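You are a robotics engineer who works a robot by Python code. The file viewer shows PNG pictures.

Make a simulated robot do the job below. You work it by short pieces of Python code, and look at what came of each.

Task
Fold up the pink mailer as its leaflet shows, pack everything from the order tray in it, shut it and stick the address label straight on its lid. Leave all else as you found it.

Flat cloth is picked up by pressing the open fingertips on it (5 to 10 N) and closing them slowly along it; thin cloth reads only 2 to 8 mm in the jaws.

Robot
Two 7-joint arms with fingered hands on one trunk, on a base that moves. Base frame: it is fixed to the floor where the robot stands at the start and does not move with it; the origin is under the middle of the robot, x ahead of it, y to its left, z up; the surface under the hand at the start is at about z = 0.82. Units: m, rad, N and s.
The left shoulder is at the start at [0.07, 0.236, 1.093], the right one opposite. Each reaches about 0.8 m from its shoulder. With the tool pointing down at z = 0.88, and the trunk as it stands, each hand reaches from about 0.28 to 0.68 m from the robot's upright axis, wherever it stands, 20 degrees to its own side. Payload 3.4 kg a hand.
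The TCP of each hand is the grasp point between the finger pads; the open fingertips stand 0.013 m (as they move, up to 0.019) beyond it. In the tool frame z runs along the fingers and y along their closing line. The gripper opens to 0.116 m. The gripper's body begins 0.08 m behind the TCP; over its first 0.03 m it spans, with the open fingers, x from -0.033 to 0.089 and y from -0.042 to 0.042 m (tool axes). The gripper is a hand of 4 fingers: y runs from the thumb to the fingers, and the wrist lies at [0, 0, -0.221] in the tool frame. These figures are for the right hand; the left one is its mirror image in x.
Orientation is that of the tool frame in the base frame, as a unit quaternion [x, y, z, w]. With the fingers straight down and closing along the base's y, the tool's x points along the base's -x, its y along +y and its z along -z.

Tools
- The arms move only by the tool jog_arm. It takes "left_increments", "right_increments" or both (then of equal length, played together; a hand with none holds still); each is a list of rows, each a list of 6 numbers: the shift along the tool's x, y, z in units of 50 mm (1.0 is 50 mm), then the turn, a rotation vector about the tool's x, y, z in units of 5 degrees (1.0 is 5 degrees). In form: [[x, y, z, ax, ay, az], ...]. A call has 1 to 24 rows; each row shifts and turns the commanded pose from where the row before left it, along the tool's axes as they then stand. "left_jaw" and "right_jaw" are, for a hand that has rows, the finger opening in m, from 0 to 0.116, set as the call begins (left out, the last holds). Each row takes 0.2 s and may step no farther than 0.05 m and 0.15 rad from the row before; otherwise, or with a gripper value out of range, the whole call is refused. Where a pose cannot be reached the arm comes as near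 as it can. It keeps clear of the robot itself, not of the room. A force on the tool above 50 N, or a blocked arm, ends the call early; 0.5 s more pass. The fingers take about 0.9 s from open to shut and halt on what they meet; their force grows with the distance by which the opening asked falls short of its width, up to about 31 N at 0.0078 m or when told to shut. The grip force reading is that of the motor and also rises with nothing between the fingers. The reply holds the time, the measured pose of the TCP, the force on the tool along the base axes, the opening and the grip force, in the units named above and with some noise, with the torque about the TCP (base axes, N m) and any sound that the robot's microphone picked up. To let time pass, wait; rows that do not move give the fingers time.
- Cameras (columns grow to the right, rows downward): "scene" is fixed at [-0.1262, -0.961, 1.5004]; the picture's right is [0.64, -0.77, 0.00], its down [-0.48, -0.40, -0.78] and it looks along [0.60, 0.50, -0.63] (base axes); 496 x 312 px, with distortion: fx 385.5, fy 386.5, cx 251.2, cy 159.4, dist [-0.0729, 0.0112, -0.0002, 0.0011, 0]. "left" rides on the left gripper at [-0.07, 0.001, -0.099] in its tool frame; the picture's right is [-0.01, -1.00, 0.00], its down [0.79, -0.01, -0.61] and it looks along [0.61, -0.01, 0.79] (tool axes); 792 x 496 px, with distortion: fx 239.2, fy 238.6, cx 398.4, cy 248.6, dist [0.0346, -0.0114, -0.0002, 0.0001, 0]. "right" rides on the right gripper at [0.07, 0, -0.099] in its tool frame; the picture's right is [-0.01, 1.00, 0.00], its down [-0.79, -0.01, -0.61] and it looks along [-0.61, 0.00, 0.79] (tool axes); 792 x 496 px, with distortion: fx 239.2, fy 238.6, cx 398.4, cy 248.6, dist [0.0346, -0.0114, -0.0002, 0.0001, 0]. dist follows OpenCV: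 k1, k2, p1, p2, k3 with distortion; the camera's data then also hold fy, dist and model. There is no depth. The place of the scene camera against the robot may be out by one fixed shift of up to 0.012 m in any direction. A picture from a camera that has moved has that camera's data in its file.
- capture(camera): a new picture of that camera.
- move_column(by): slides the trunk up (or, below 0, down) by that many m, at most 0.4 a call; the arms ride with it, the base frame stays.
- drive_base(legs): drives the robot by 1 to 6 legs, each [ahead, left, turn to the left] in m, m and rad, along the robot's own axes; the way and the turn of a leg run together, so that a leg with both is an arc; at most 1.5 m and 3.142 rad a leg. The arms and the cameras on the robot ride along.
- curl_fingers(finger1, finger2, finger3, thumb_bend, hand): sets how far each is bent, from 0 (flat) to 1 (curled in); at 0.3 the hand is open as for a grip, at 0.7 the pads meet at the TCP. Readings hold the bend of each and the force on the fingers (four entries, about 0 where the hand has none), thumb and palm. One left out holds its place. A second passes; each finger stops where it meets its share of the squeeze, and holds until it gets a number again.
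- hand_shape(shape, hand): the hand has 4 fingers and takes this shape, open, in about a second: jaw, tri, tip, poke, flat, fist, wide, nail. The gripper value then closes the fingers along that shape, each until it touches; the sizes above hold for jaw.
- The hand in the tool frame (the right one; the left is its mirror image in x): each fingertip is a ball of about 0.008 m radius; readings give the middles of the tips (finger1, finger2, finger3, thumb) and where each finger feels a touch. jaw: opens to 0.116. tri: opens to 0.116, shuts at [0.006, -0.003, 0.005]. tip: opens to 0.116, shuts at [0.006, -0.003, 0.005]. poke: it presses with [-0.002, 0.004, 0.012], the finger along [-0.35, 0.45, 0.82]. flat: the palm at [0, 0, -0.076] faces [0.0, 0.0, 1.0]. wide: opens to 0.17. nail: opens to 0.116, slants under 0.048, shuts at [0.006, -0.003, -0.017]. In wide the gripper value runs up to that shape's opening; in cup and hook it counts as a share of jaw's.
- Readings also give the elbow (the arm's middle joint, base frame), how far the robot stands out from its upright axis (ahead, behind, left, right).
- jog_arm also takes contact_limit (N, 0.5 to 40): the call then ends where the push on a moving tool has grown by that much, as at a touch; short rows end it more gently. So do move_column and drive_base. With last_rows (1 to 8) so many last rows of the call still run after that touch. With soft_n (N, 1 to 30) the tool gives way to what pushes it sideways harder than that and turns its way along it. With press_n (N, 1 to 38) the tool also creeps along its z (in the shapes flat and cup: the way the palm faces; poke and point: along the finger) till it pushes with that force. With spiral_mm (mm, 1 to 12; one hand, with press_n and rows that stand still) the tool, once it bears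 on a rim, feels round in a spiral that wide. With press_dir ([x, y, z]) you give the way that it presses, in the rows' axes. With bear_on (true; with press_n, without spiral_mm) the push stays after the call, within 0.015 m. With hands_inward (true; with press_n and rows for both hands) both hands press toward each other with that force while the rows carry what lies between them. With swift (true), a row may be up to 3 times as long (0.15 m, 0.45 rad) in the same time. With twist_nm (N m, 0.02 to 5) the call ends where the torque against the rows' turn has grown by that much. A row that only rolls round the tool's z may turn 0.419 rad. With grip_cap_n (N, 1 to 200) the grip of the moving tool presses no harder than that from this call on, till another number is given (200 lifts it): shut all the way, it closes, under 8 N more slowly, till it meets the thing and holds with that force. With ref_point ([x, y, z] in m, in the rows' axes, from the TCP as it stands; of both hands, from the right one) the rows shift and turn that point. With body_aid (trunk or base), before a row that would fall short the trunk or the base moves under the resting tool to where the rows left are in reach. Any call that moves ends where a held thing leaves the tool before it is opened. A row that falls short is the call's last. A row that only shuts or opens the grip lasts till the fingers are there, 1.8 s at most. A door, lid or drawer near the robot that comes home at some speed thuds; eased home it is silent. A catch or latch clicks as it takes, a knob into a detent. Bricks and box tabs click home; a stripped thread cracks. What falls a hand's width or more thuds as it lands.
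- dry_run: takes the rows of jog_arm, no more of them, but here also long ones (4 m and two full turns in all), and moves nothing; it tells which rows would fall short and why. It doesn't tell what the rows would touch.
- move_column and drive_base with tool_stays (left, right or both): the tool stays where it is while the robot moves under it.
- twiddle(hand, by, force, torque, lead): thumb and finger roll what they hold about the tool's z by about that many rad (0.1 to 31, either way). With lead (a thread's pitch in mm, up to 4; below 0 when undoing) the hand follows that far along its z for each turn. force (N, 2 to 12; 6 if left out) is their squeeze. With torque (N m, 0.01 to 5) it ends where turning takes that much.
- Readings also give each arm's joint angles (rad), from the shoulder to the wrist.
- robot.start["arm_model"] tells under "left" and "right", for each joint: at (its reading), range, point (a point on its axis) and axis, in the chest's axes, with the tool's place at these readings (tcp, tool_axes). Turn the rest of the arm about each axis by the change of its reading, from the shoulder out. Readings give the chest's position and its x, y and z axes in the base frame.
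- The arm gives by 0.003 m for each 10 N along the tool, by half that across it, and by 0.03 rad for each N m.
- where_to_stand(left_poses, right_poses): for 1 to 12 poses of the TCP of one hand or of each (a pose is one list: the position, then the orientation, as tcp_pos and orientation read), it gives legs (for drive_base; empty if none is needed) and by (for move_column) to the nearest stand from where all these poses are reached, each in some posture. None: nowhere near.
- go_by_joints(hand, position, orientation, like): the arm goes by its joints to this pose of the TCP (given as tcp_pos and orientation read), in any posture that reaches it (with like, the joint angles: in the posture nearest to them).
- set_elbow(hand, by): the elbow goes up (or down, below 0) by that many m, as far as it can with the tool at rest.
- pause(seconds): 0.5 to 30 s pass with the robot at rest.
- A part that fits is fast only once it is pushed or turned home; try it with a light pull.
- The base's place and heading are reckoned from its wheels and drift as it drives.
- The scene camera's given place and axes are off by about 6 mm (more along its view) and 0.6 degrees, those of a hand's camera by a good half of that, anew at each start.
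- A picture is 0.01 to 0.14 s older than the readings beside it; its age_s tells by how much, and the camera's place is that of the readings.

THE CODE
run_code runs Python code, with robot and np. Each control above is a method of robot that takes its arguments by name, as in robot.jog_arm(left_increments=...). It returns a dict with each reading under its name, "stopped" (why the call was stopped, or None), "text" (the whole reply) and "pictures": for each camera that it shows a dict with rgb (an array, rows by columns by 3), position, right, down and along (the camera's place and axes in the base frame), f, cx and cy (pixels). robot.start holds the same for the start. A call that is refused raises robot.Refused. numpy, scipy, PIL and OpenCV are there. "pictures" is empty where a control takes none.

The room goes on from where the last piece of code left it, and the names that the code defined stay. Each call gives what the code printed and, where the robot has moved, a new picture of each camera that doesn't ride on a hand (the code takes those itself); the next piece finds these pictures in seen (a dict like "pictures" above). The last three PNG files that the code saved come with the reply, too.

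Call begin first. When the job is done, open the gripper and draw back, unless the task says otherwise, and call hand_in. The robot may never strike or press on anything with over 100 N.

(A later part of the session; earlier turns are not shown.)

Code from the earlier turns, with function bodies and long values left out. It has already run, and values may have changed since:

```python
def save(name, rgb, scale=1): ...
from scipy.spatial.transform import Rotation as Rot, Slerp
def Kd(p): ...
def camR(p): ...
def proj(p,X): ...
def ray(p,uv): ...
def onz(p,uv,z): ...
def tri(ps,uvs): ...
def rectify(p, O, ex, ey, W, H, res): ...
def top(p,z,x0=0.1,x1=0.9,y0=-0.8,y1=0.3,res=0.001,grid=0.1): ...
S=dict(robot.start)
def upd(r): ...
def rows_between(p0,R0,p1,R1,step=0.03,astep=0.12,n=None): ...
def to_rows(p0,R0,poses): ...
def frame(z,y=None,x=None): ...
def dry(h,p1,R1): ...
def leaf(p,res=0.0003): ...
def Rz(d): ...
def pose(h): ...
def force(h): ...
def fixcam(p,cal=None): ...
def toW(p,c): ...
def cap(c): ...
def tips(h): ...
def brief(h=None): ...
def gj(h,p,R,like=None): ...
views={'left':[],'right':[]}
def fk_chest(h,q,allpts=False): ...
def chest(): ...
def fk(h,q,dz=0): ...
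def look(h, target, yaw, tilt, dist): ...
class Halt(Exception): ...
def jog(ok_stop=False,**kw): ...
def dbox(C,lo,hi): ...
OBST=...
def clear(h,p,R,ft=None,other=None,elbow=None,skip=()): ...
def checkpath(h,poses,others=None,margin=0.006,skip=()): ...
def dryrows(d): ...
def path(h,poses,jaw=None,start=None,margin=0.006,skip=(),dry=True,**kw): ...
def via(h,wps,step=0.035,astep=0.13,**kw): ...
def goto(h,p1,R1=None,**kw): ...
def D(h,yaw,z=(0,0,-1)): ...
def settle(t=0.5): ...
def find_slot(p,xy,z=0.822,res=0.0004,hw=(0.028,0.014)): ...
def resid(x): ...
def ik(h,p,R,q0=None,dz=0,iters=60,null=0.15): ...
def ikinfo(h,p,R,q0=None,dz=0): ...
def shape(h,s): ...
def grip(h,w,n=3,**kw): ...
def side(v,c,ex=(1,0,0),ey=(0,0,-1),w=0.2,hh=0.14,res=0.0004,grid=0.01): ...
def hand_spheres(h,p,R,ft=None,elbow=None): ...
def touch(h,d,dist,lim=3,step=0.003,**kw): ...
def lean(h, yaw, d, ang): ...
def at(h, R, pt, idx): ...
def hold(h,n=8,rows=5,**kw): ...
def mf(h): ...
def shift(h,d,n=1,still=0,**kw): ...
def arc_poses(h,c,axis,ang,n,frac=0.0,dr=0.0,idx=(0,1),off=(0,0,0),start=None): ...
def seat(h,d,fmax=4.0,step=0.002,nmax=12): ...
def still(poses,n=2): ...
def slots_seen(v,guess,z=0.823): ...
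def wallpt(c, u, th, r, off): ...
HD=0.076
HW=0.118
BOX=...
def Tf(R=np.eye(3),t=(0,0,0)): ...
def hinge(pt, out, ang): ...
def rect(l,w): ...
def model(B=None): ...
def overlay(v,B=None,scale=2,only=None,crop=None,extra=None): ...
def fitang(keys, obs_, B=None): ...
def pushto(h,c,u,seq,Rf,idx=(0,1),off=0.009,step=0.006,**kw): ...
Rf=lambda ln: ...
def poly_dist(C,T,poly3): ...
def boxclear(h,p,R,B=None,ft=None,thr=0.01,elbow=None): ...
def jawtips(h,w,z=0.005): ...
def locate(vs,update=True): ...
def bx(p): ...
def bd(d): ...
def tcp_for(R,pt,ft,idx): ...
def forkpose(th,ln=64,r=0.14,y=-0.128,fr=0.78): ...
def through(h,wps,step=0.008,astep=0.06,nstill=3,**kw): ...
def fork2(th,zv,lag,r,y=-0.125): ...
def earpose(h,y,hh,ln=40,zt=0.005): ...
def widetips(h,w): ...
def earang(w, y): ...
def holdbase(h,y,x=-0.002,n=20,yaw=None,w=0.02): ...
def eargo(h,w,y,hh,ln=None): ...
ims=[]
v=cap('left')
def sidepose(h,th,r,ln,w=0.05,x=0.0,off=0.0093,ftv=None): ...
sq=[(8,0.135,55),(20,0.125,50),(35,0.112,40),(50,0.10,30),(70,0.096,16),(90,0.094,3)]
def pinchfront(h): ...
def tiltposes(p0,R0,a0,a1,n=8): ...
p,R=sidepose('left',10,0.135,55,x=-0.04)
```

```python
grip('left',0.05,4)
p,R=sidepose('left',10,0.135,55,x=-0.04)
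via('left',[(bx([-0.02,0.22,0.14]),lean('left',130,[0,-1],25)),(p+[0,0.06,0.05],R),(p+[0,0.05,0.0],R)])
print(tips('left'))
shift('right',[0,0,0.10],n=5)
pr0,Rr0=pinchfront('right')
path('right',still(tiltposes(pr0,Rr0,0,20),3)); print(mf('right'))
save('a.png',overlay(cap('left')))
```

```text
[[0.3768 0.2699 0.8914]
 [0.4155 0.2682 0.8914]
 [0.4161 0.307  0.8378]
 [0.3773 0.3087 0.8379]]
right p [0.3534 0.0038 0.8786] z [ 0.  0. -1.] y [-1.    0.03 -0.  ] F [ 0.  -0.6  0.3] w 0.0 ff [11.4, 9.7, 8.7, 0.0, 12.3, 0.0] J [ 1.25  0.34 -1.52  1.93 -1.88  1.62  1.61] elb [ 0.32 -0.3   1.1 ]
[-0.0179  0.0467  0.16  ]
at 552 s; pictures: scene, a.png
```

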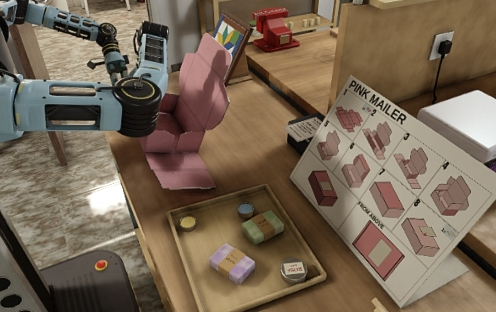

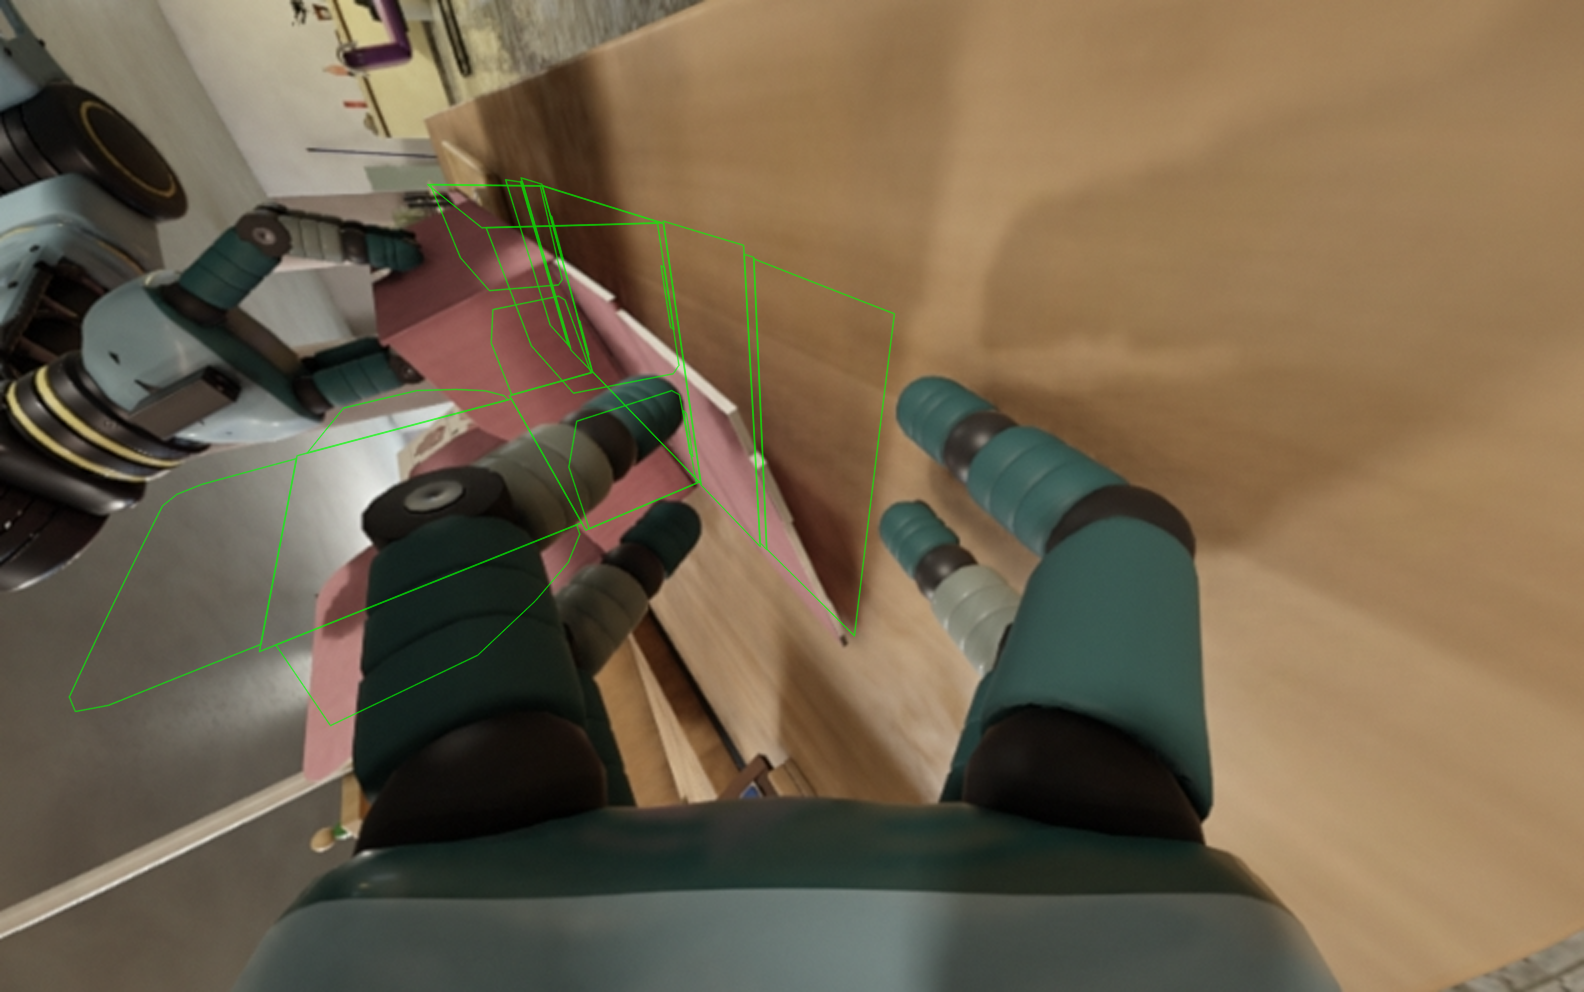

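```python
def untilt_and_hold(h,p0,R0,yhold):
    path(h,still(tiltposes(p0,R0,20,0.3),2),start=None)
    grip(h,0.035,4,grip_cap_n=200)
    shift(h,[0,0,0.055],n=3)
    holdbase(h,yhold)
p,R=sidepose('left',10,0.135,55,x=-0.04)
through('left',[(p+[0,0,-0.003],R)],step=0.008); print(mf('left'))
untilt_and_hold('right',pr0,Rr0,-0.06)
v=cap('right'); locate([v],False); save('a.png',overlay(cap('left'),dict(BOX,sideL=9)))
```

```text
[-0.0826 -0.0638 -0.09  ]
  >> stopped in row 6 (right hand): the force on the tool changed by as much as was asked; the commanded pose now lies on the row's line, as far along as the tool got
right p [ 0.4265 -0.0578  0.8364] z [ 0.01  0.   -1.  ] y [-1.    0.03 -0.01] F [ 0.4 -1.7 19.5] w 0.02 ff [3.5, 5.0, 4.0, 0.0, 7.4, 0.1] J [ 1.2   0.49 -1.52  1.75 -1.92  1.51  1.3 ] elb [ 0.31 -0.34  1.09]
box [ 0.4289  0.0052 -2.4894] n 2 res mm 0.36
at 566 s; pictures: scene, a.png
```

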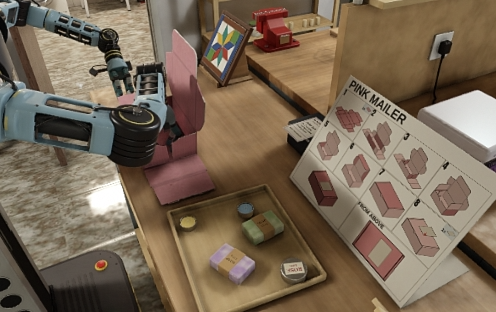

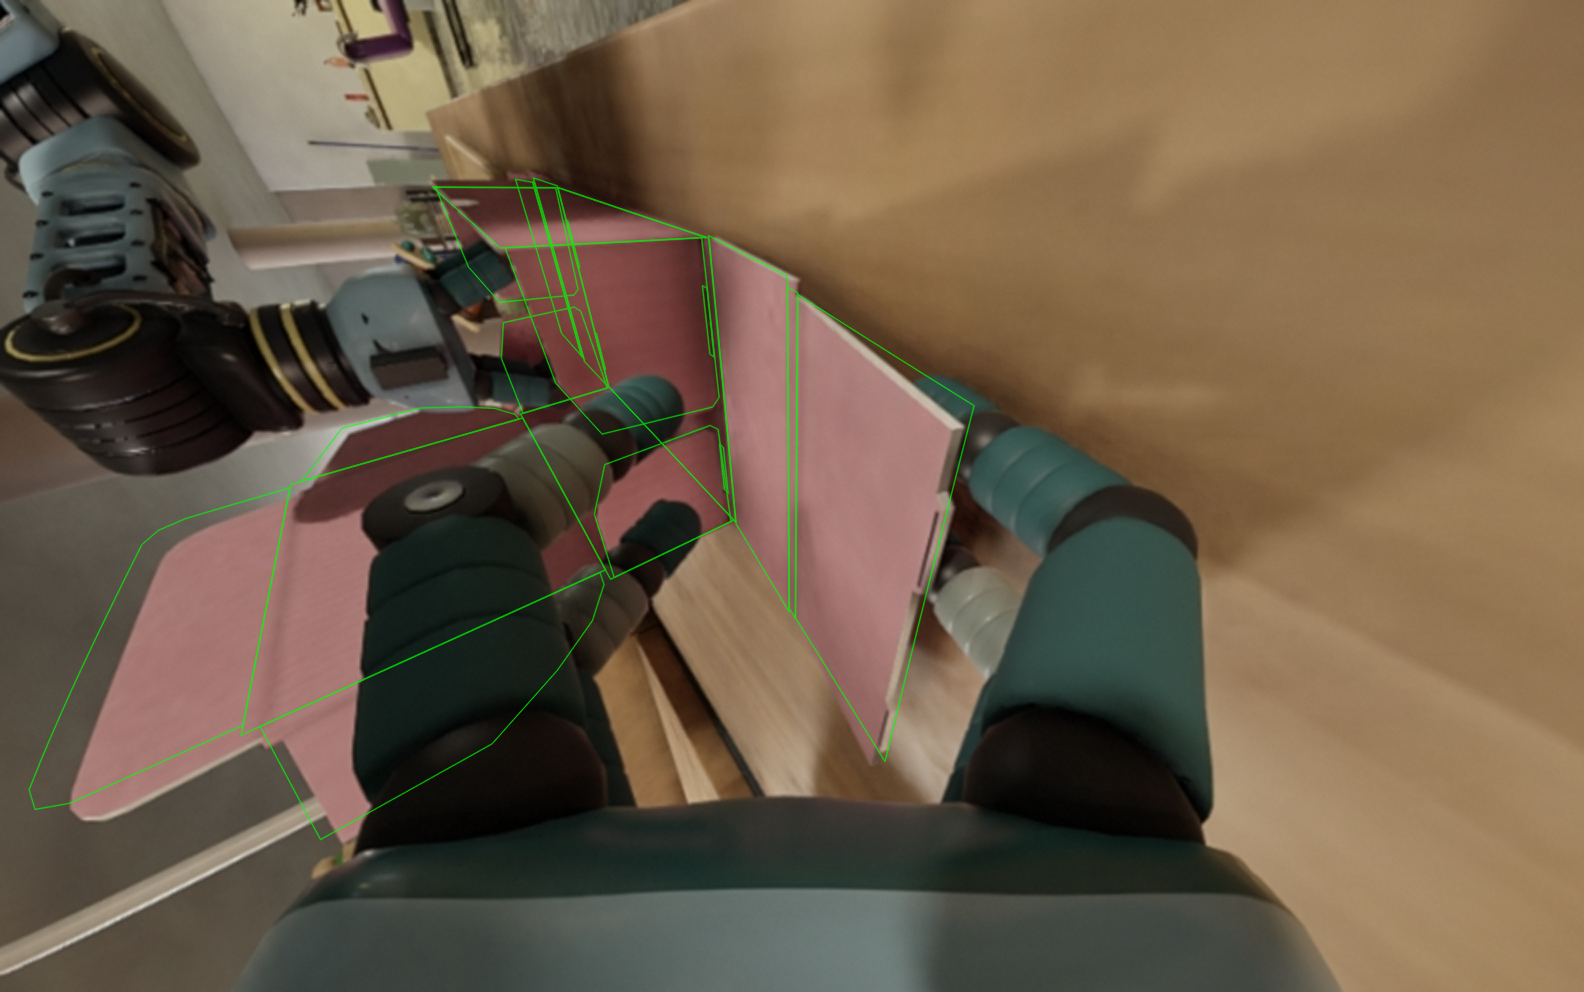

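```python
BOX.update(x=0.4295,y=0.004,yaw=-2.0,back=83)
ims=[]
for th,r_,ln,x_ in [(20,0.125,50,-0.03),(35,0.112,40,-0.02),(50,0.10,30,-0.012),(70,0.096,16,-0.01),(82,0.094,8,-0.01),(90,0.094,3,-0.01)]:
    through('left',[sidepose('left',th,r_,ln,x=x_)],step=0.006); print(th,mf('left').round(1),mf('right').round(1),S['left_finger forces'][:5])
    ims.append(overlay(cap('left'),dict(BOX,sideL=th),scale=1,crop=(100,0,620,400)))
    if np.linalg.norm(mf('left'))>7: break
while len(ims)<6: ims.append(ims[0]*0)
save('a.png',np.vstack([np.hstack(ims[0:3]),np.hstack(ims[3:6])]))
save('b.png',overlay(cap('left'),dict(BOX,sideL=th)))
```

```text
20 [-0.6  0.4 -0.7] [ 0.4 -2.6 18.2] [0.0, 0.0, 0.1, 0.0, 0.8]
35 [-0.4  1.1 -0.8] [ 1.3 -1.9 21.2] [0.0, 0.1, 0.4, 0.1, 0.7]
50 [-0.3  1.5 -0.2] [-2.7 -1.  23.2] [0.0, 0.0, 0.4, 0.1, 0.8]
70 [-0.3  1.3 -0.3] [ 0.3  0.1 20.6] [0.0, 0.0, 0.5, 0.1, 0.8]
82 [ 0.5  1.2 -0.4] [-0.9  0.6 19.4] [0.0, 0.1, 0.4, 0.1, 0.7]
90 [-0.   0.7  0. ] [-1.3  0.4 20.4] [0.0, 0.1, 0.5, 0.1, 0.8]
at 580 s; pictures: scene, a.png, b.png
```

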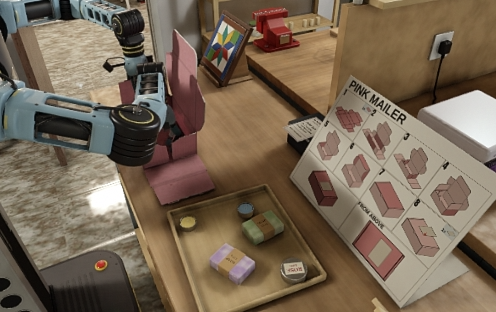

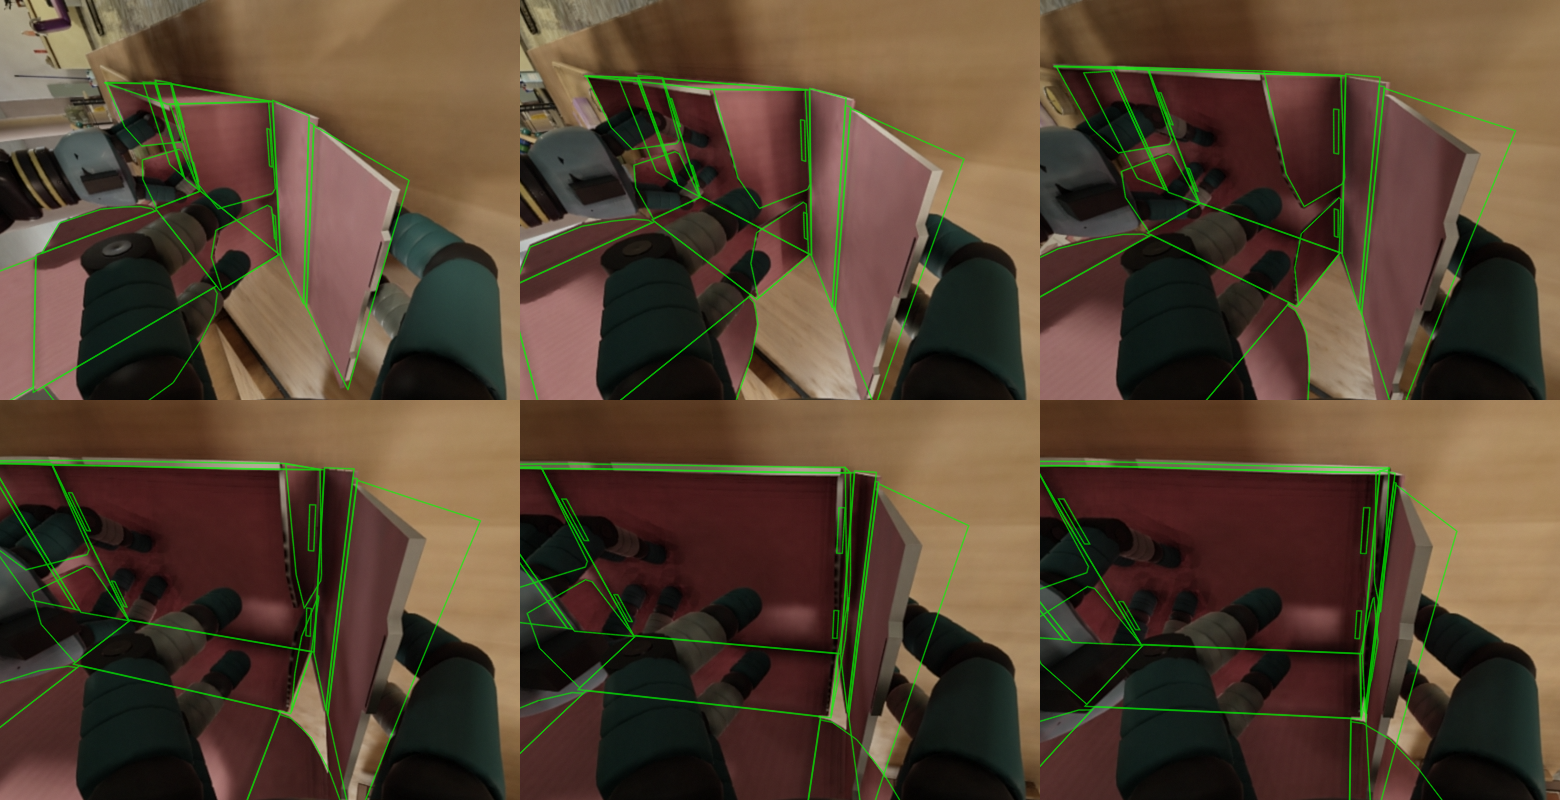

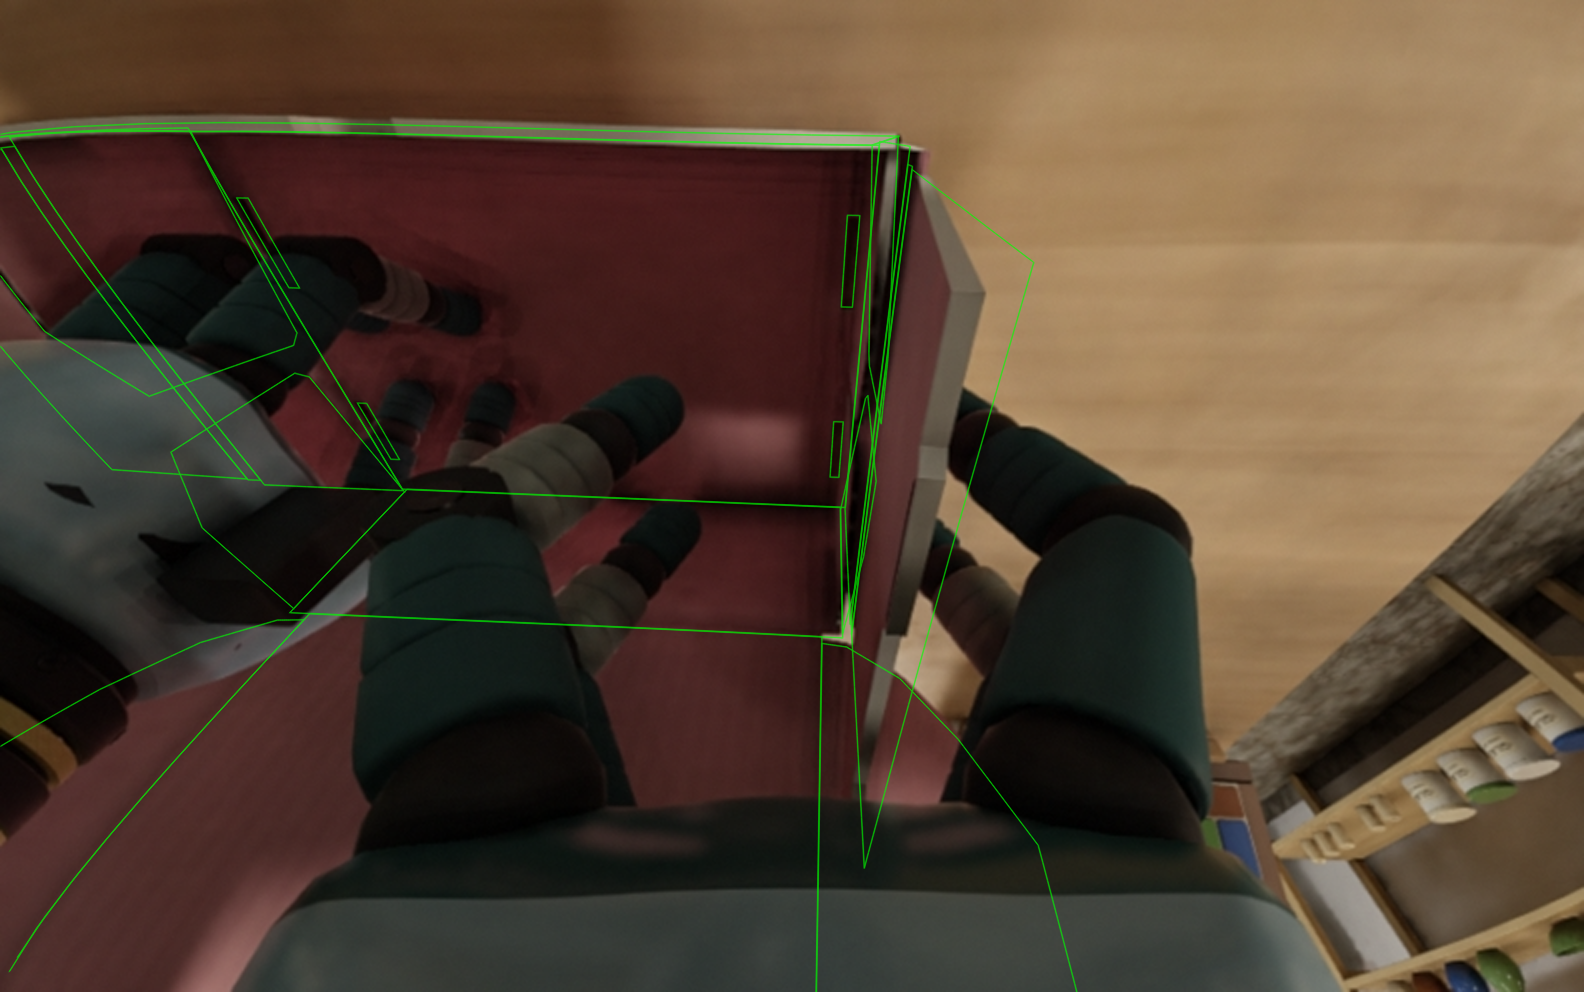

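```python
through('left',[sidepose('left',93,0.094,3,x=-0.01)],step=0.003); print(mf('left'))
through('left',[sidepose('left',th,r_,ln,x=-0.01) for th,r_,ln in [(75,0.096,14),(55,0.10,28),(48,0.105,32),(48,0.19,32)]],step=0.01,nstill=0)
v=cap('left'); save('a.png',overlay(v,dict(BOX,sideL=57,stripL=2,inL=2)))
BOX.update(sideL=57,stripL=2,inL=2)
shift('right',[0,0,0.11],n=5)
grip('right',0.05,3)
p,R=sidepose('right',13,0.137,55,x=-0.042)
print(p,clear('right',p,R)['tray'],clear('right',p+[0,-0.045,0],R)['tray'])
via('right',[(bx([-0.02,-0.20,0.14]),lean('right',-130,[0,1],25)),(p+[0,-0.045,0.06],R)])
v=cap('right'); save('b.png',overlay(v)); brief('right')
```

```text
[-0.4088  1.7069  0.37  ]
[ 0.3792 -0.2331  0.8737] (np.float64(0.0015043106050480863), 'f') (np.float64(-0.004111687228568854), 'f')
right p [ 0.3803 -0.2771  0.9346] z [ 0.03  0.82 -0.58] y [0.02 0.58 0.82] F [ 0.2  0.7 -0.7] w 0.0492 ff [0.1, 0.0, 0.0, 0.0, 0.0, 0.0] J [ 0.81  1.6  -1.19  1.86 -0.62  1.1   1.43] elb [ 0.09 -0.51  1.17]
at 594 s; pictures: scene, a.png, b.png
```

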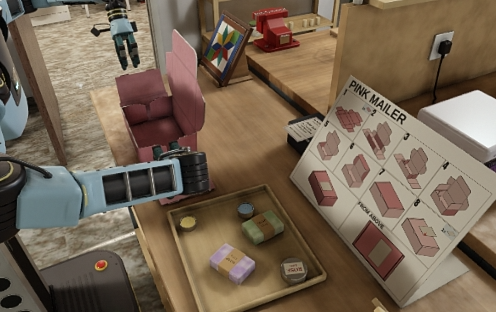

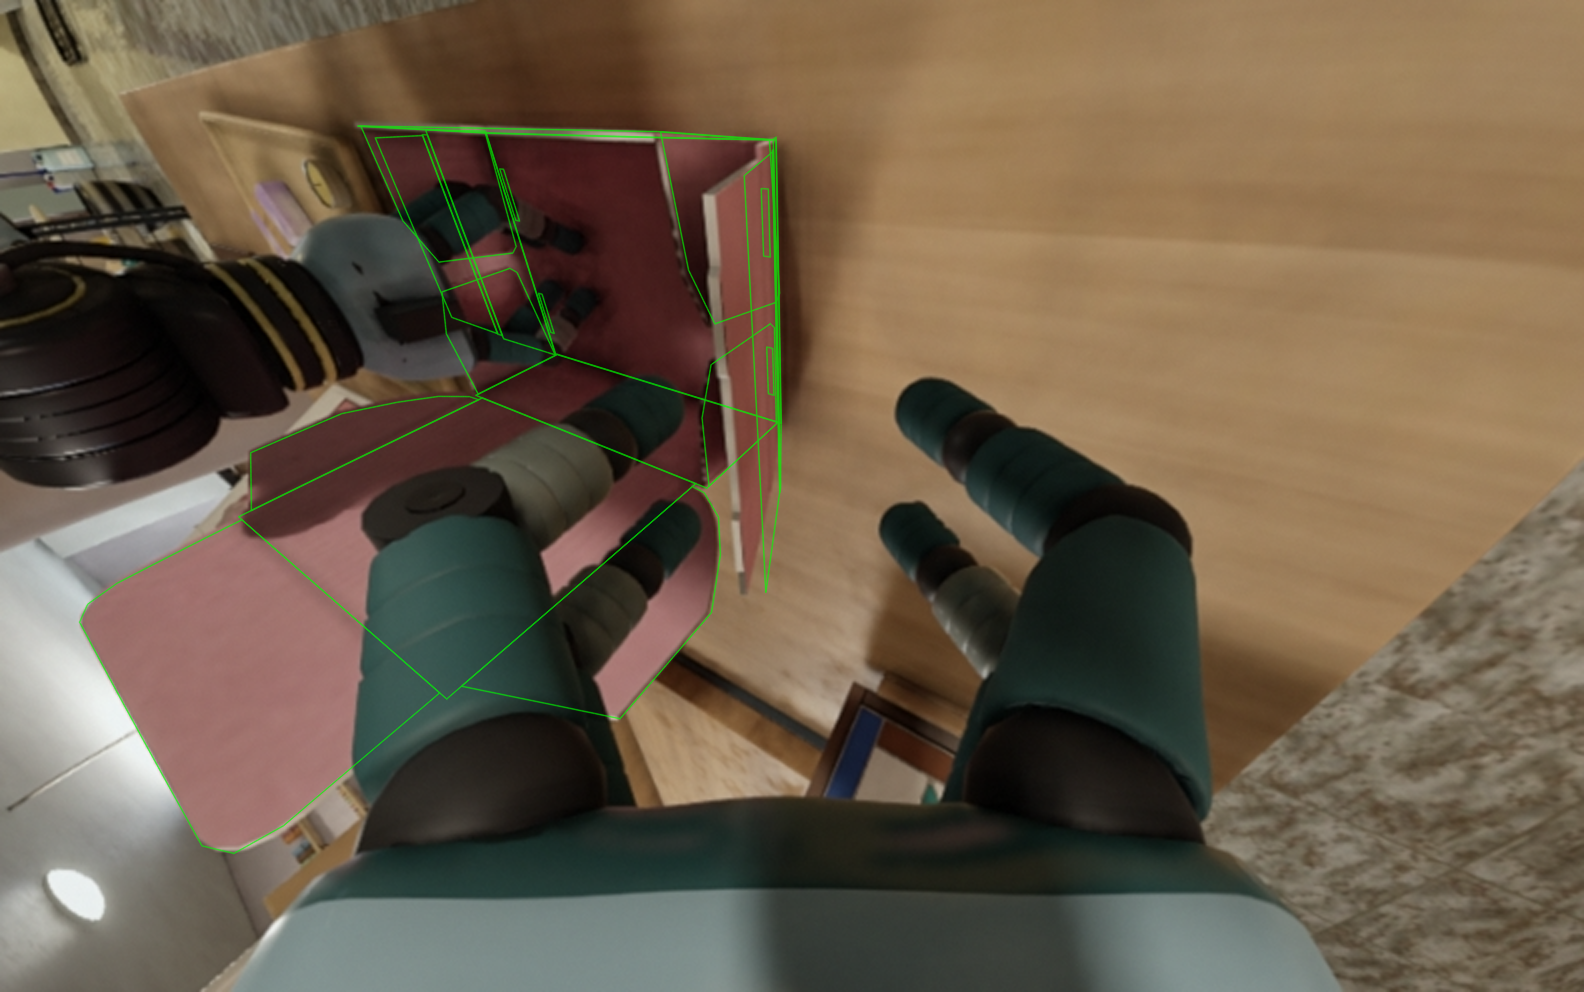

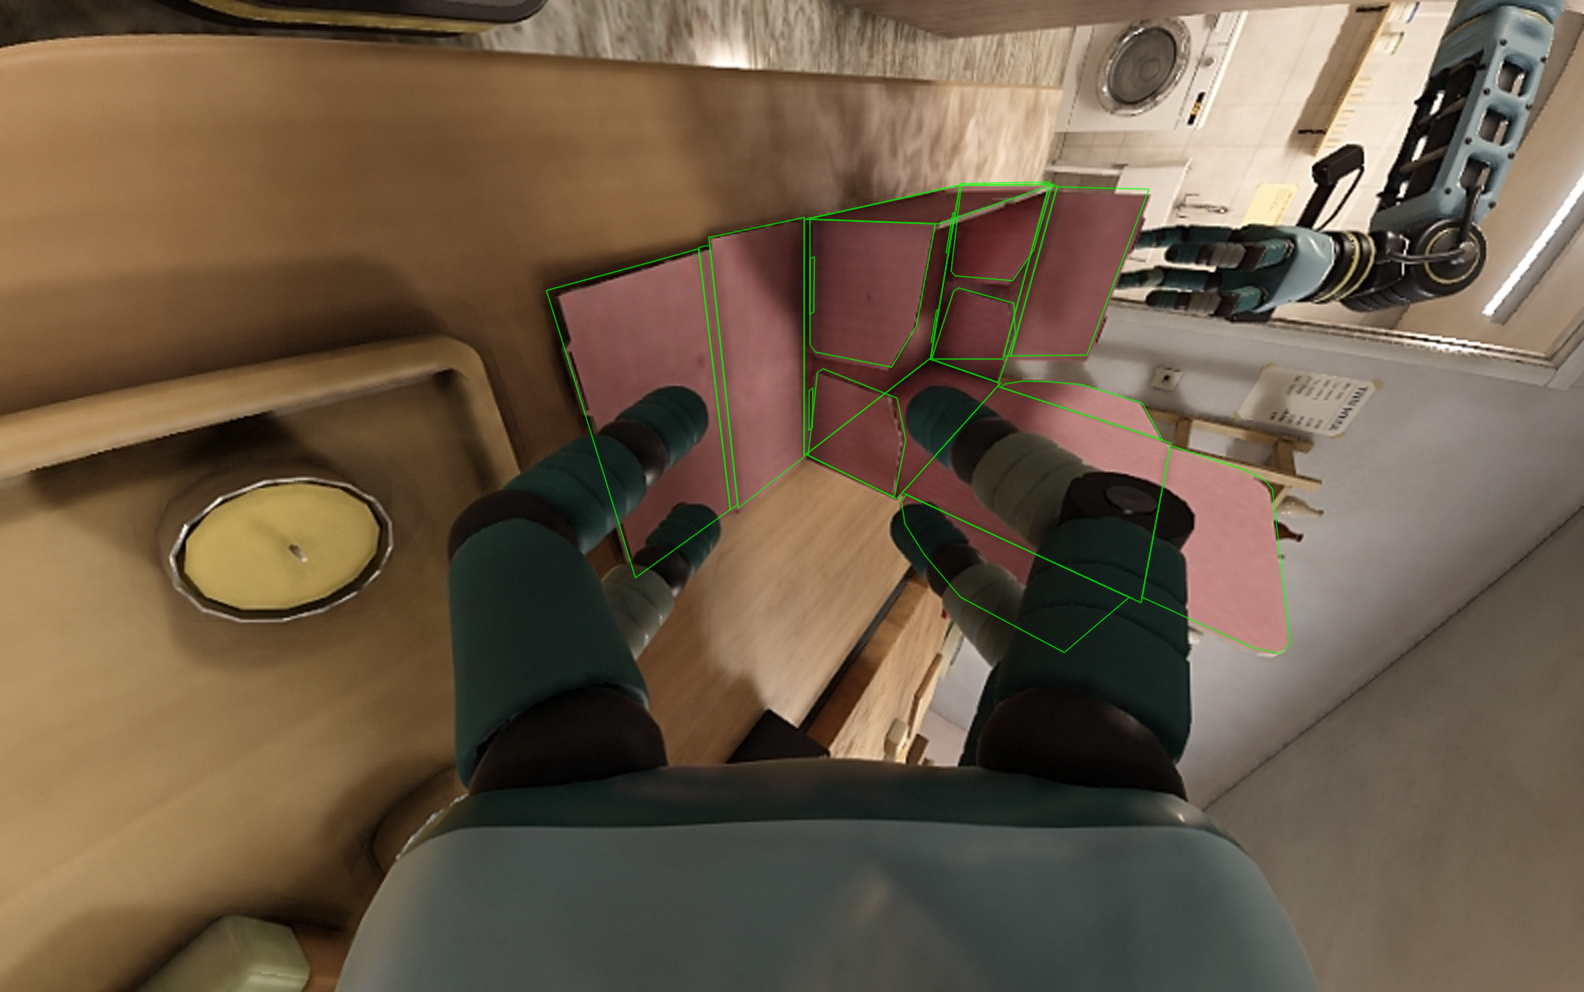

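```python
BOX.update(sideL=60,stripL=2,inL=2)
vr0=views['right'][0]
for z in (0.835,0.84,0.845):
    print(z,onz(v,[(458/2,345/2),(280/2,552/2)],z))
ims=[top(vv,0.84,0.30,0.46,-0.44,-0.26,0.0003,grid=0.02) for vv in (v,vr0)]
save('a.png',np.hstack(ims))
via('left',[(bx([-0.02,0.2,0.22]),lean('left',130,[0,-1],15)),(bx([-0.07,0.04,0.19]),D('left',90))],jaw=0.035)
pl0,Rl0=pinchfront('left')
path('left',still(tiltposes(pl0,Rl0,0,23),3)); print(mf('left'))
save('b.png',overlay(cap('right')))
```

```text
0.835 [[ 0.3535 -0.305   0.835 ]
 [ 0.3875 -0.3643  0.835 ]]
0.84 [[ 0.3519 -0.3067  0.84  ]
 [ 0.3849 -0.3641  0.84  ]]
0.845 [[ 0.3503 -0.3085  0.845 ]
 [ 0.3822 -0.364   0.845 ]]
left p [0.3519 0.0055 0.8805] z [ 0.    0.01 -1.  ] y [-1.    0.03  0.  ] F [ 0.5 -0.5  0.1] w 0.0001 ff [11.6, 10.3, 8.6, 0.0, 13.5, 0.1] J [ 1.33  0.37 -1.6   1.95 -1.82  1.55  1.55] elb [0.33 0.31 1.12]
[0.0124 0.3583 0.41  ]
at 605 s; pictures: scene, a.png, b.png
```

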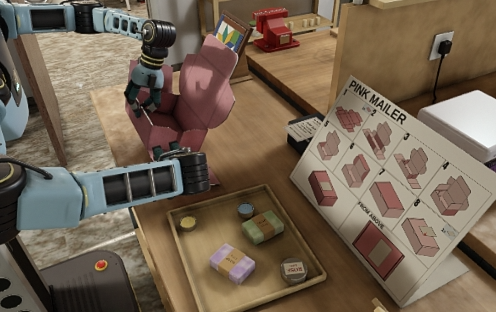

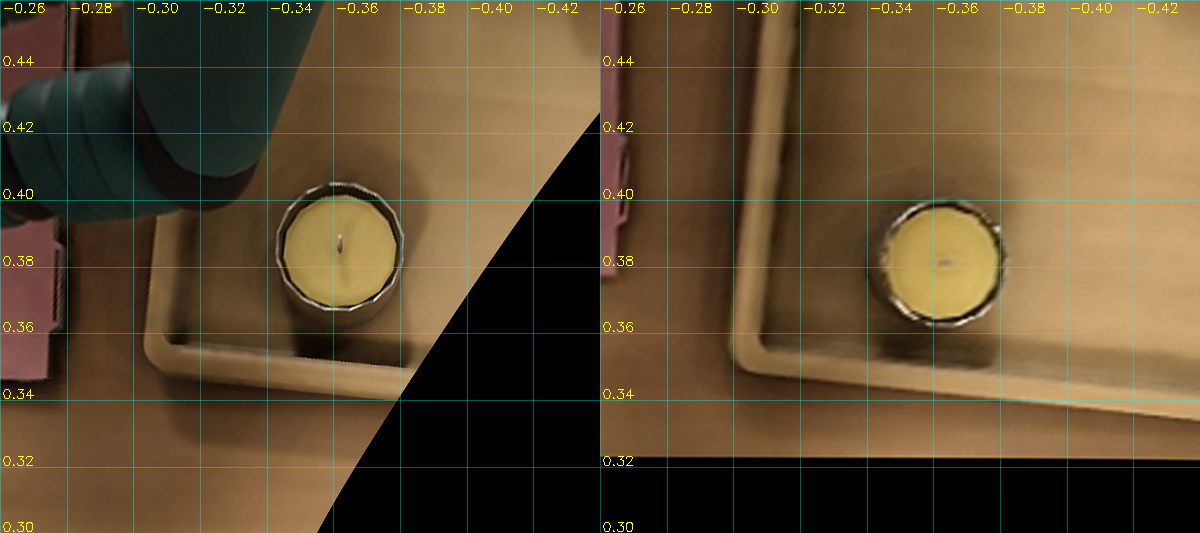

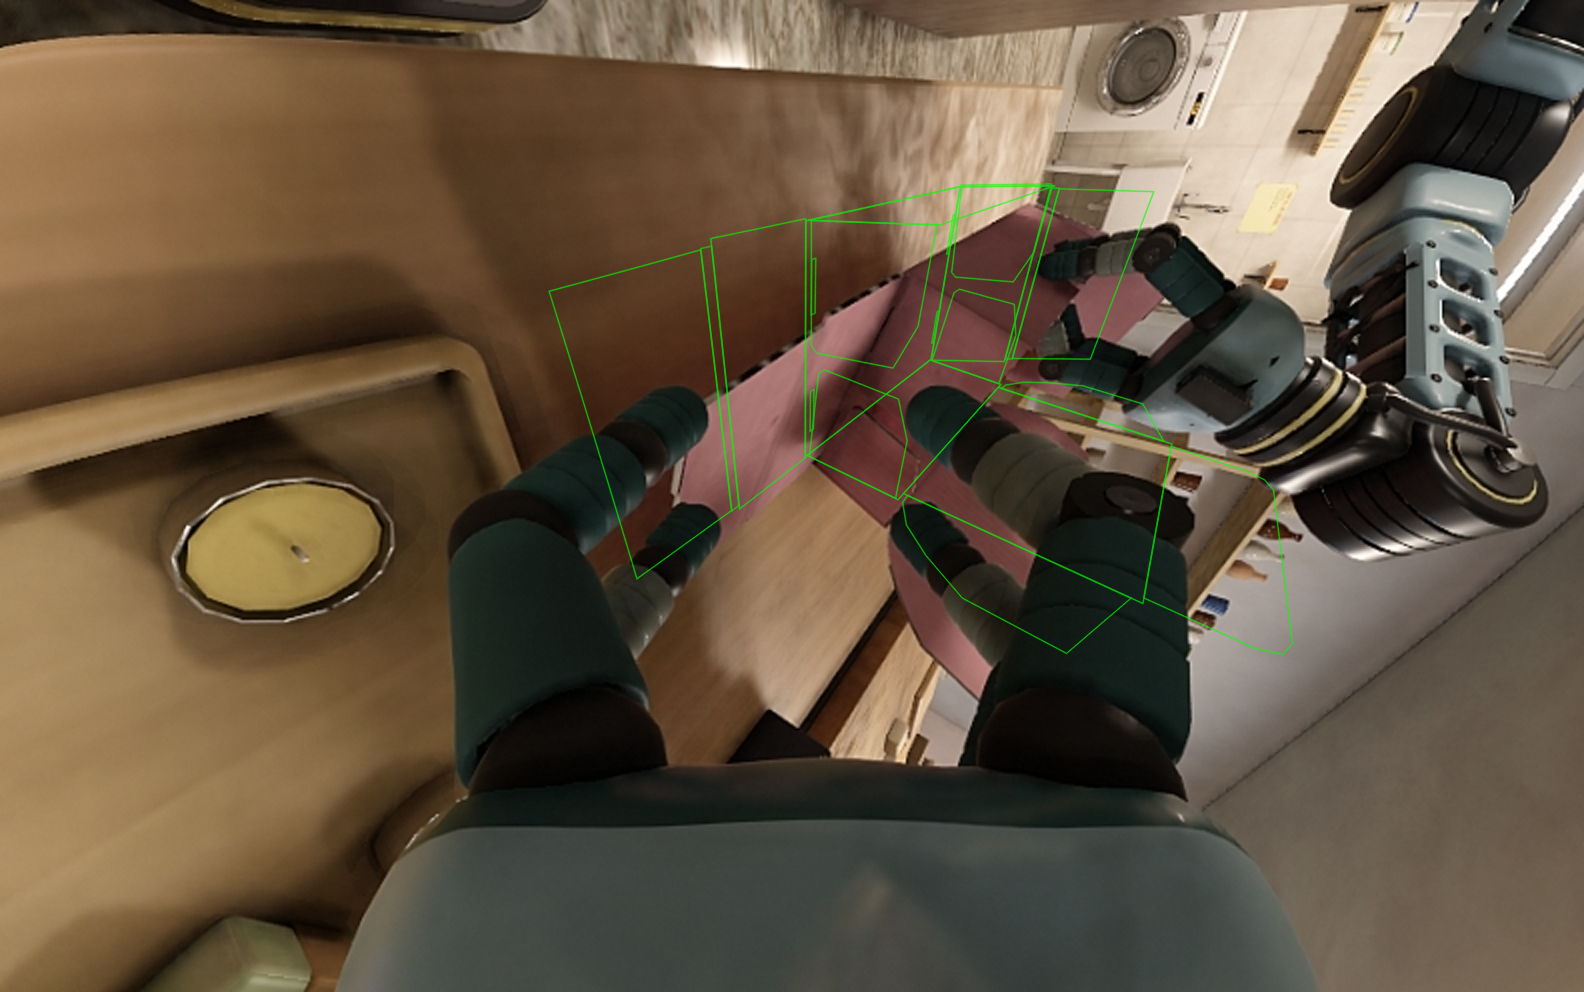

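```python
OBST['tray']=([0.335,-0.62,0.8],[0.61,-0.30,0.841])
p,R=sidepose('right',16,0.137,55,x=-0.036)
through('right',[(p+[0,-0.045,0.0],R),(p,R)],step=0.008,margin=0.003); print(mf('right'),tips('right'))
path('left',still(tiltposes(pl0,Rl0,23,0.3),2))
grip('left',0.035,4,grip_cap_n=200)
shift('left',[0,0,0.055],n=3)
save('b.png',overlay(cap('right'),dict(BOX,sideR=15)))
print(boxclear('left',bx([-0.002,0.05,0.014]),D('left',90+BOX['yaw']),ft=jawtips('left',0.02),thr=0.03),boxclear('left',bx([-0.002,0.05,0.11]),D('left',90+BOX['yaw']),ft=jawtips('left',0.02),thr=0.03))
```

```text
[ 0.087   0.2476 -0.43  ] [[ 0.3671 -0.2071  0.9047]
 [ 0.4044 -0.2094  0.9055]
 [ 0.4042 -0.2468  0.8509]
 [ 0.3654 -0.2448  0.8513]]
{'base': (-0.0002, 'tip'), 'front': (0.0162, 'f'), 'back': (0.0247, 'f')} {}
at 614 s; pictures: scene, b.png
```

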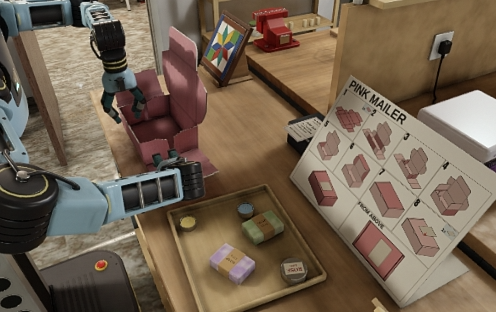

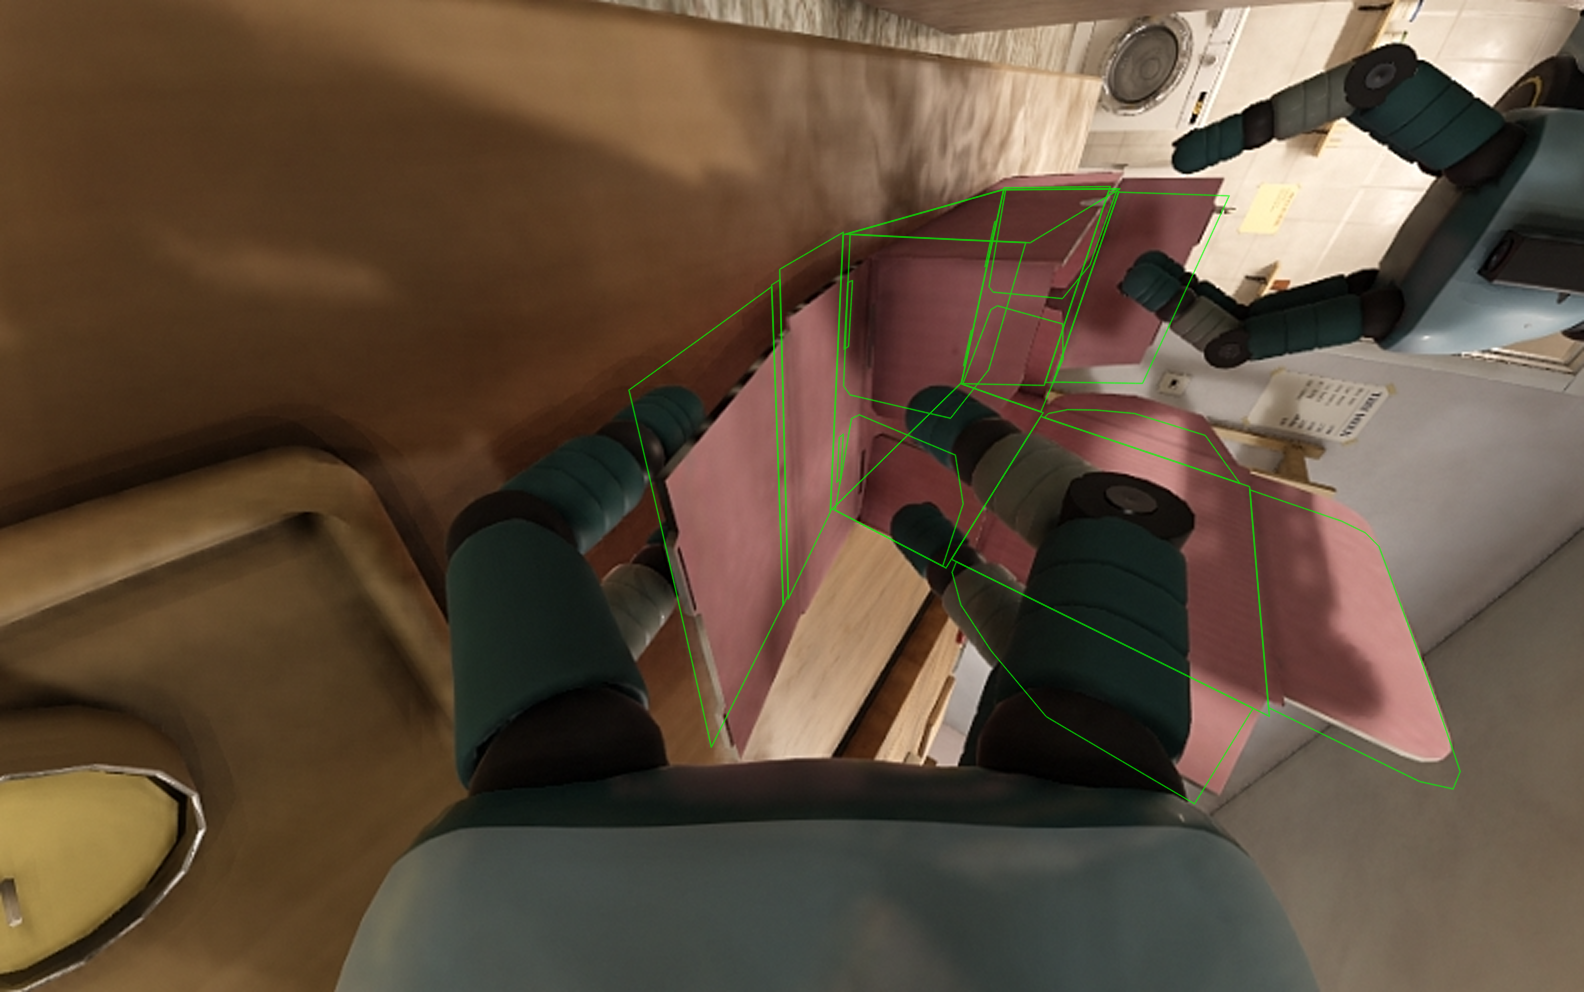

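```python
R=D('left',90+BOX['yaw'])
via('left',[(bx([0.002,0.045,0.115]),R)],jaw=0.02)
v0=cap('left')
via('left',[(bx([0.002,0.045,0.036]),R)],step=0.02)
touch('left',[0,0,-1],0.035,5,0.003); hold('left',20,8); brief('left')
v=cap('left'); locate([v],False); save('a.png',overlay(v,dict(BOX,sideR=15))); save('b.png',overlay(cap('right'),dict(BOX,sideR=15)))
```

```text
>> stopped in row 10 (left hand): the force on the tool changed by as much as was asked; the commanded pose now lies on the row's line, as far along as the tool got
left p [0.4355 0.047  0.8365] z [ 0. -0. -1.] y [-1.    0.04 -0.  ] F [ 0.4  4.5 19.9] w 0.0188 ff [1.4, 11.8, 5.4, 0.0, 1.3, 0.0] J [ 1.3   0.44 -1.63  1.69 -1.84  1.43  1.24] elb [0.32 0.33 1.11]
box [0.4301 0.0045 1.1221] n 2 res mm 0.14
at 621 s; pictures: scene, a.png, b.png
```

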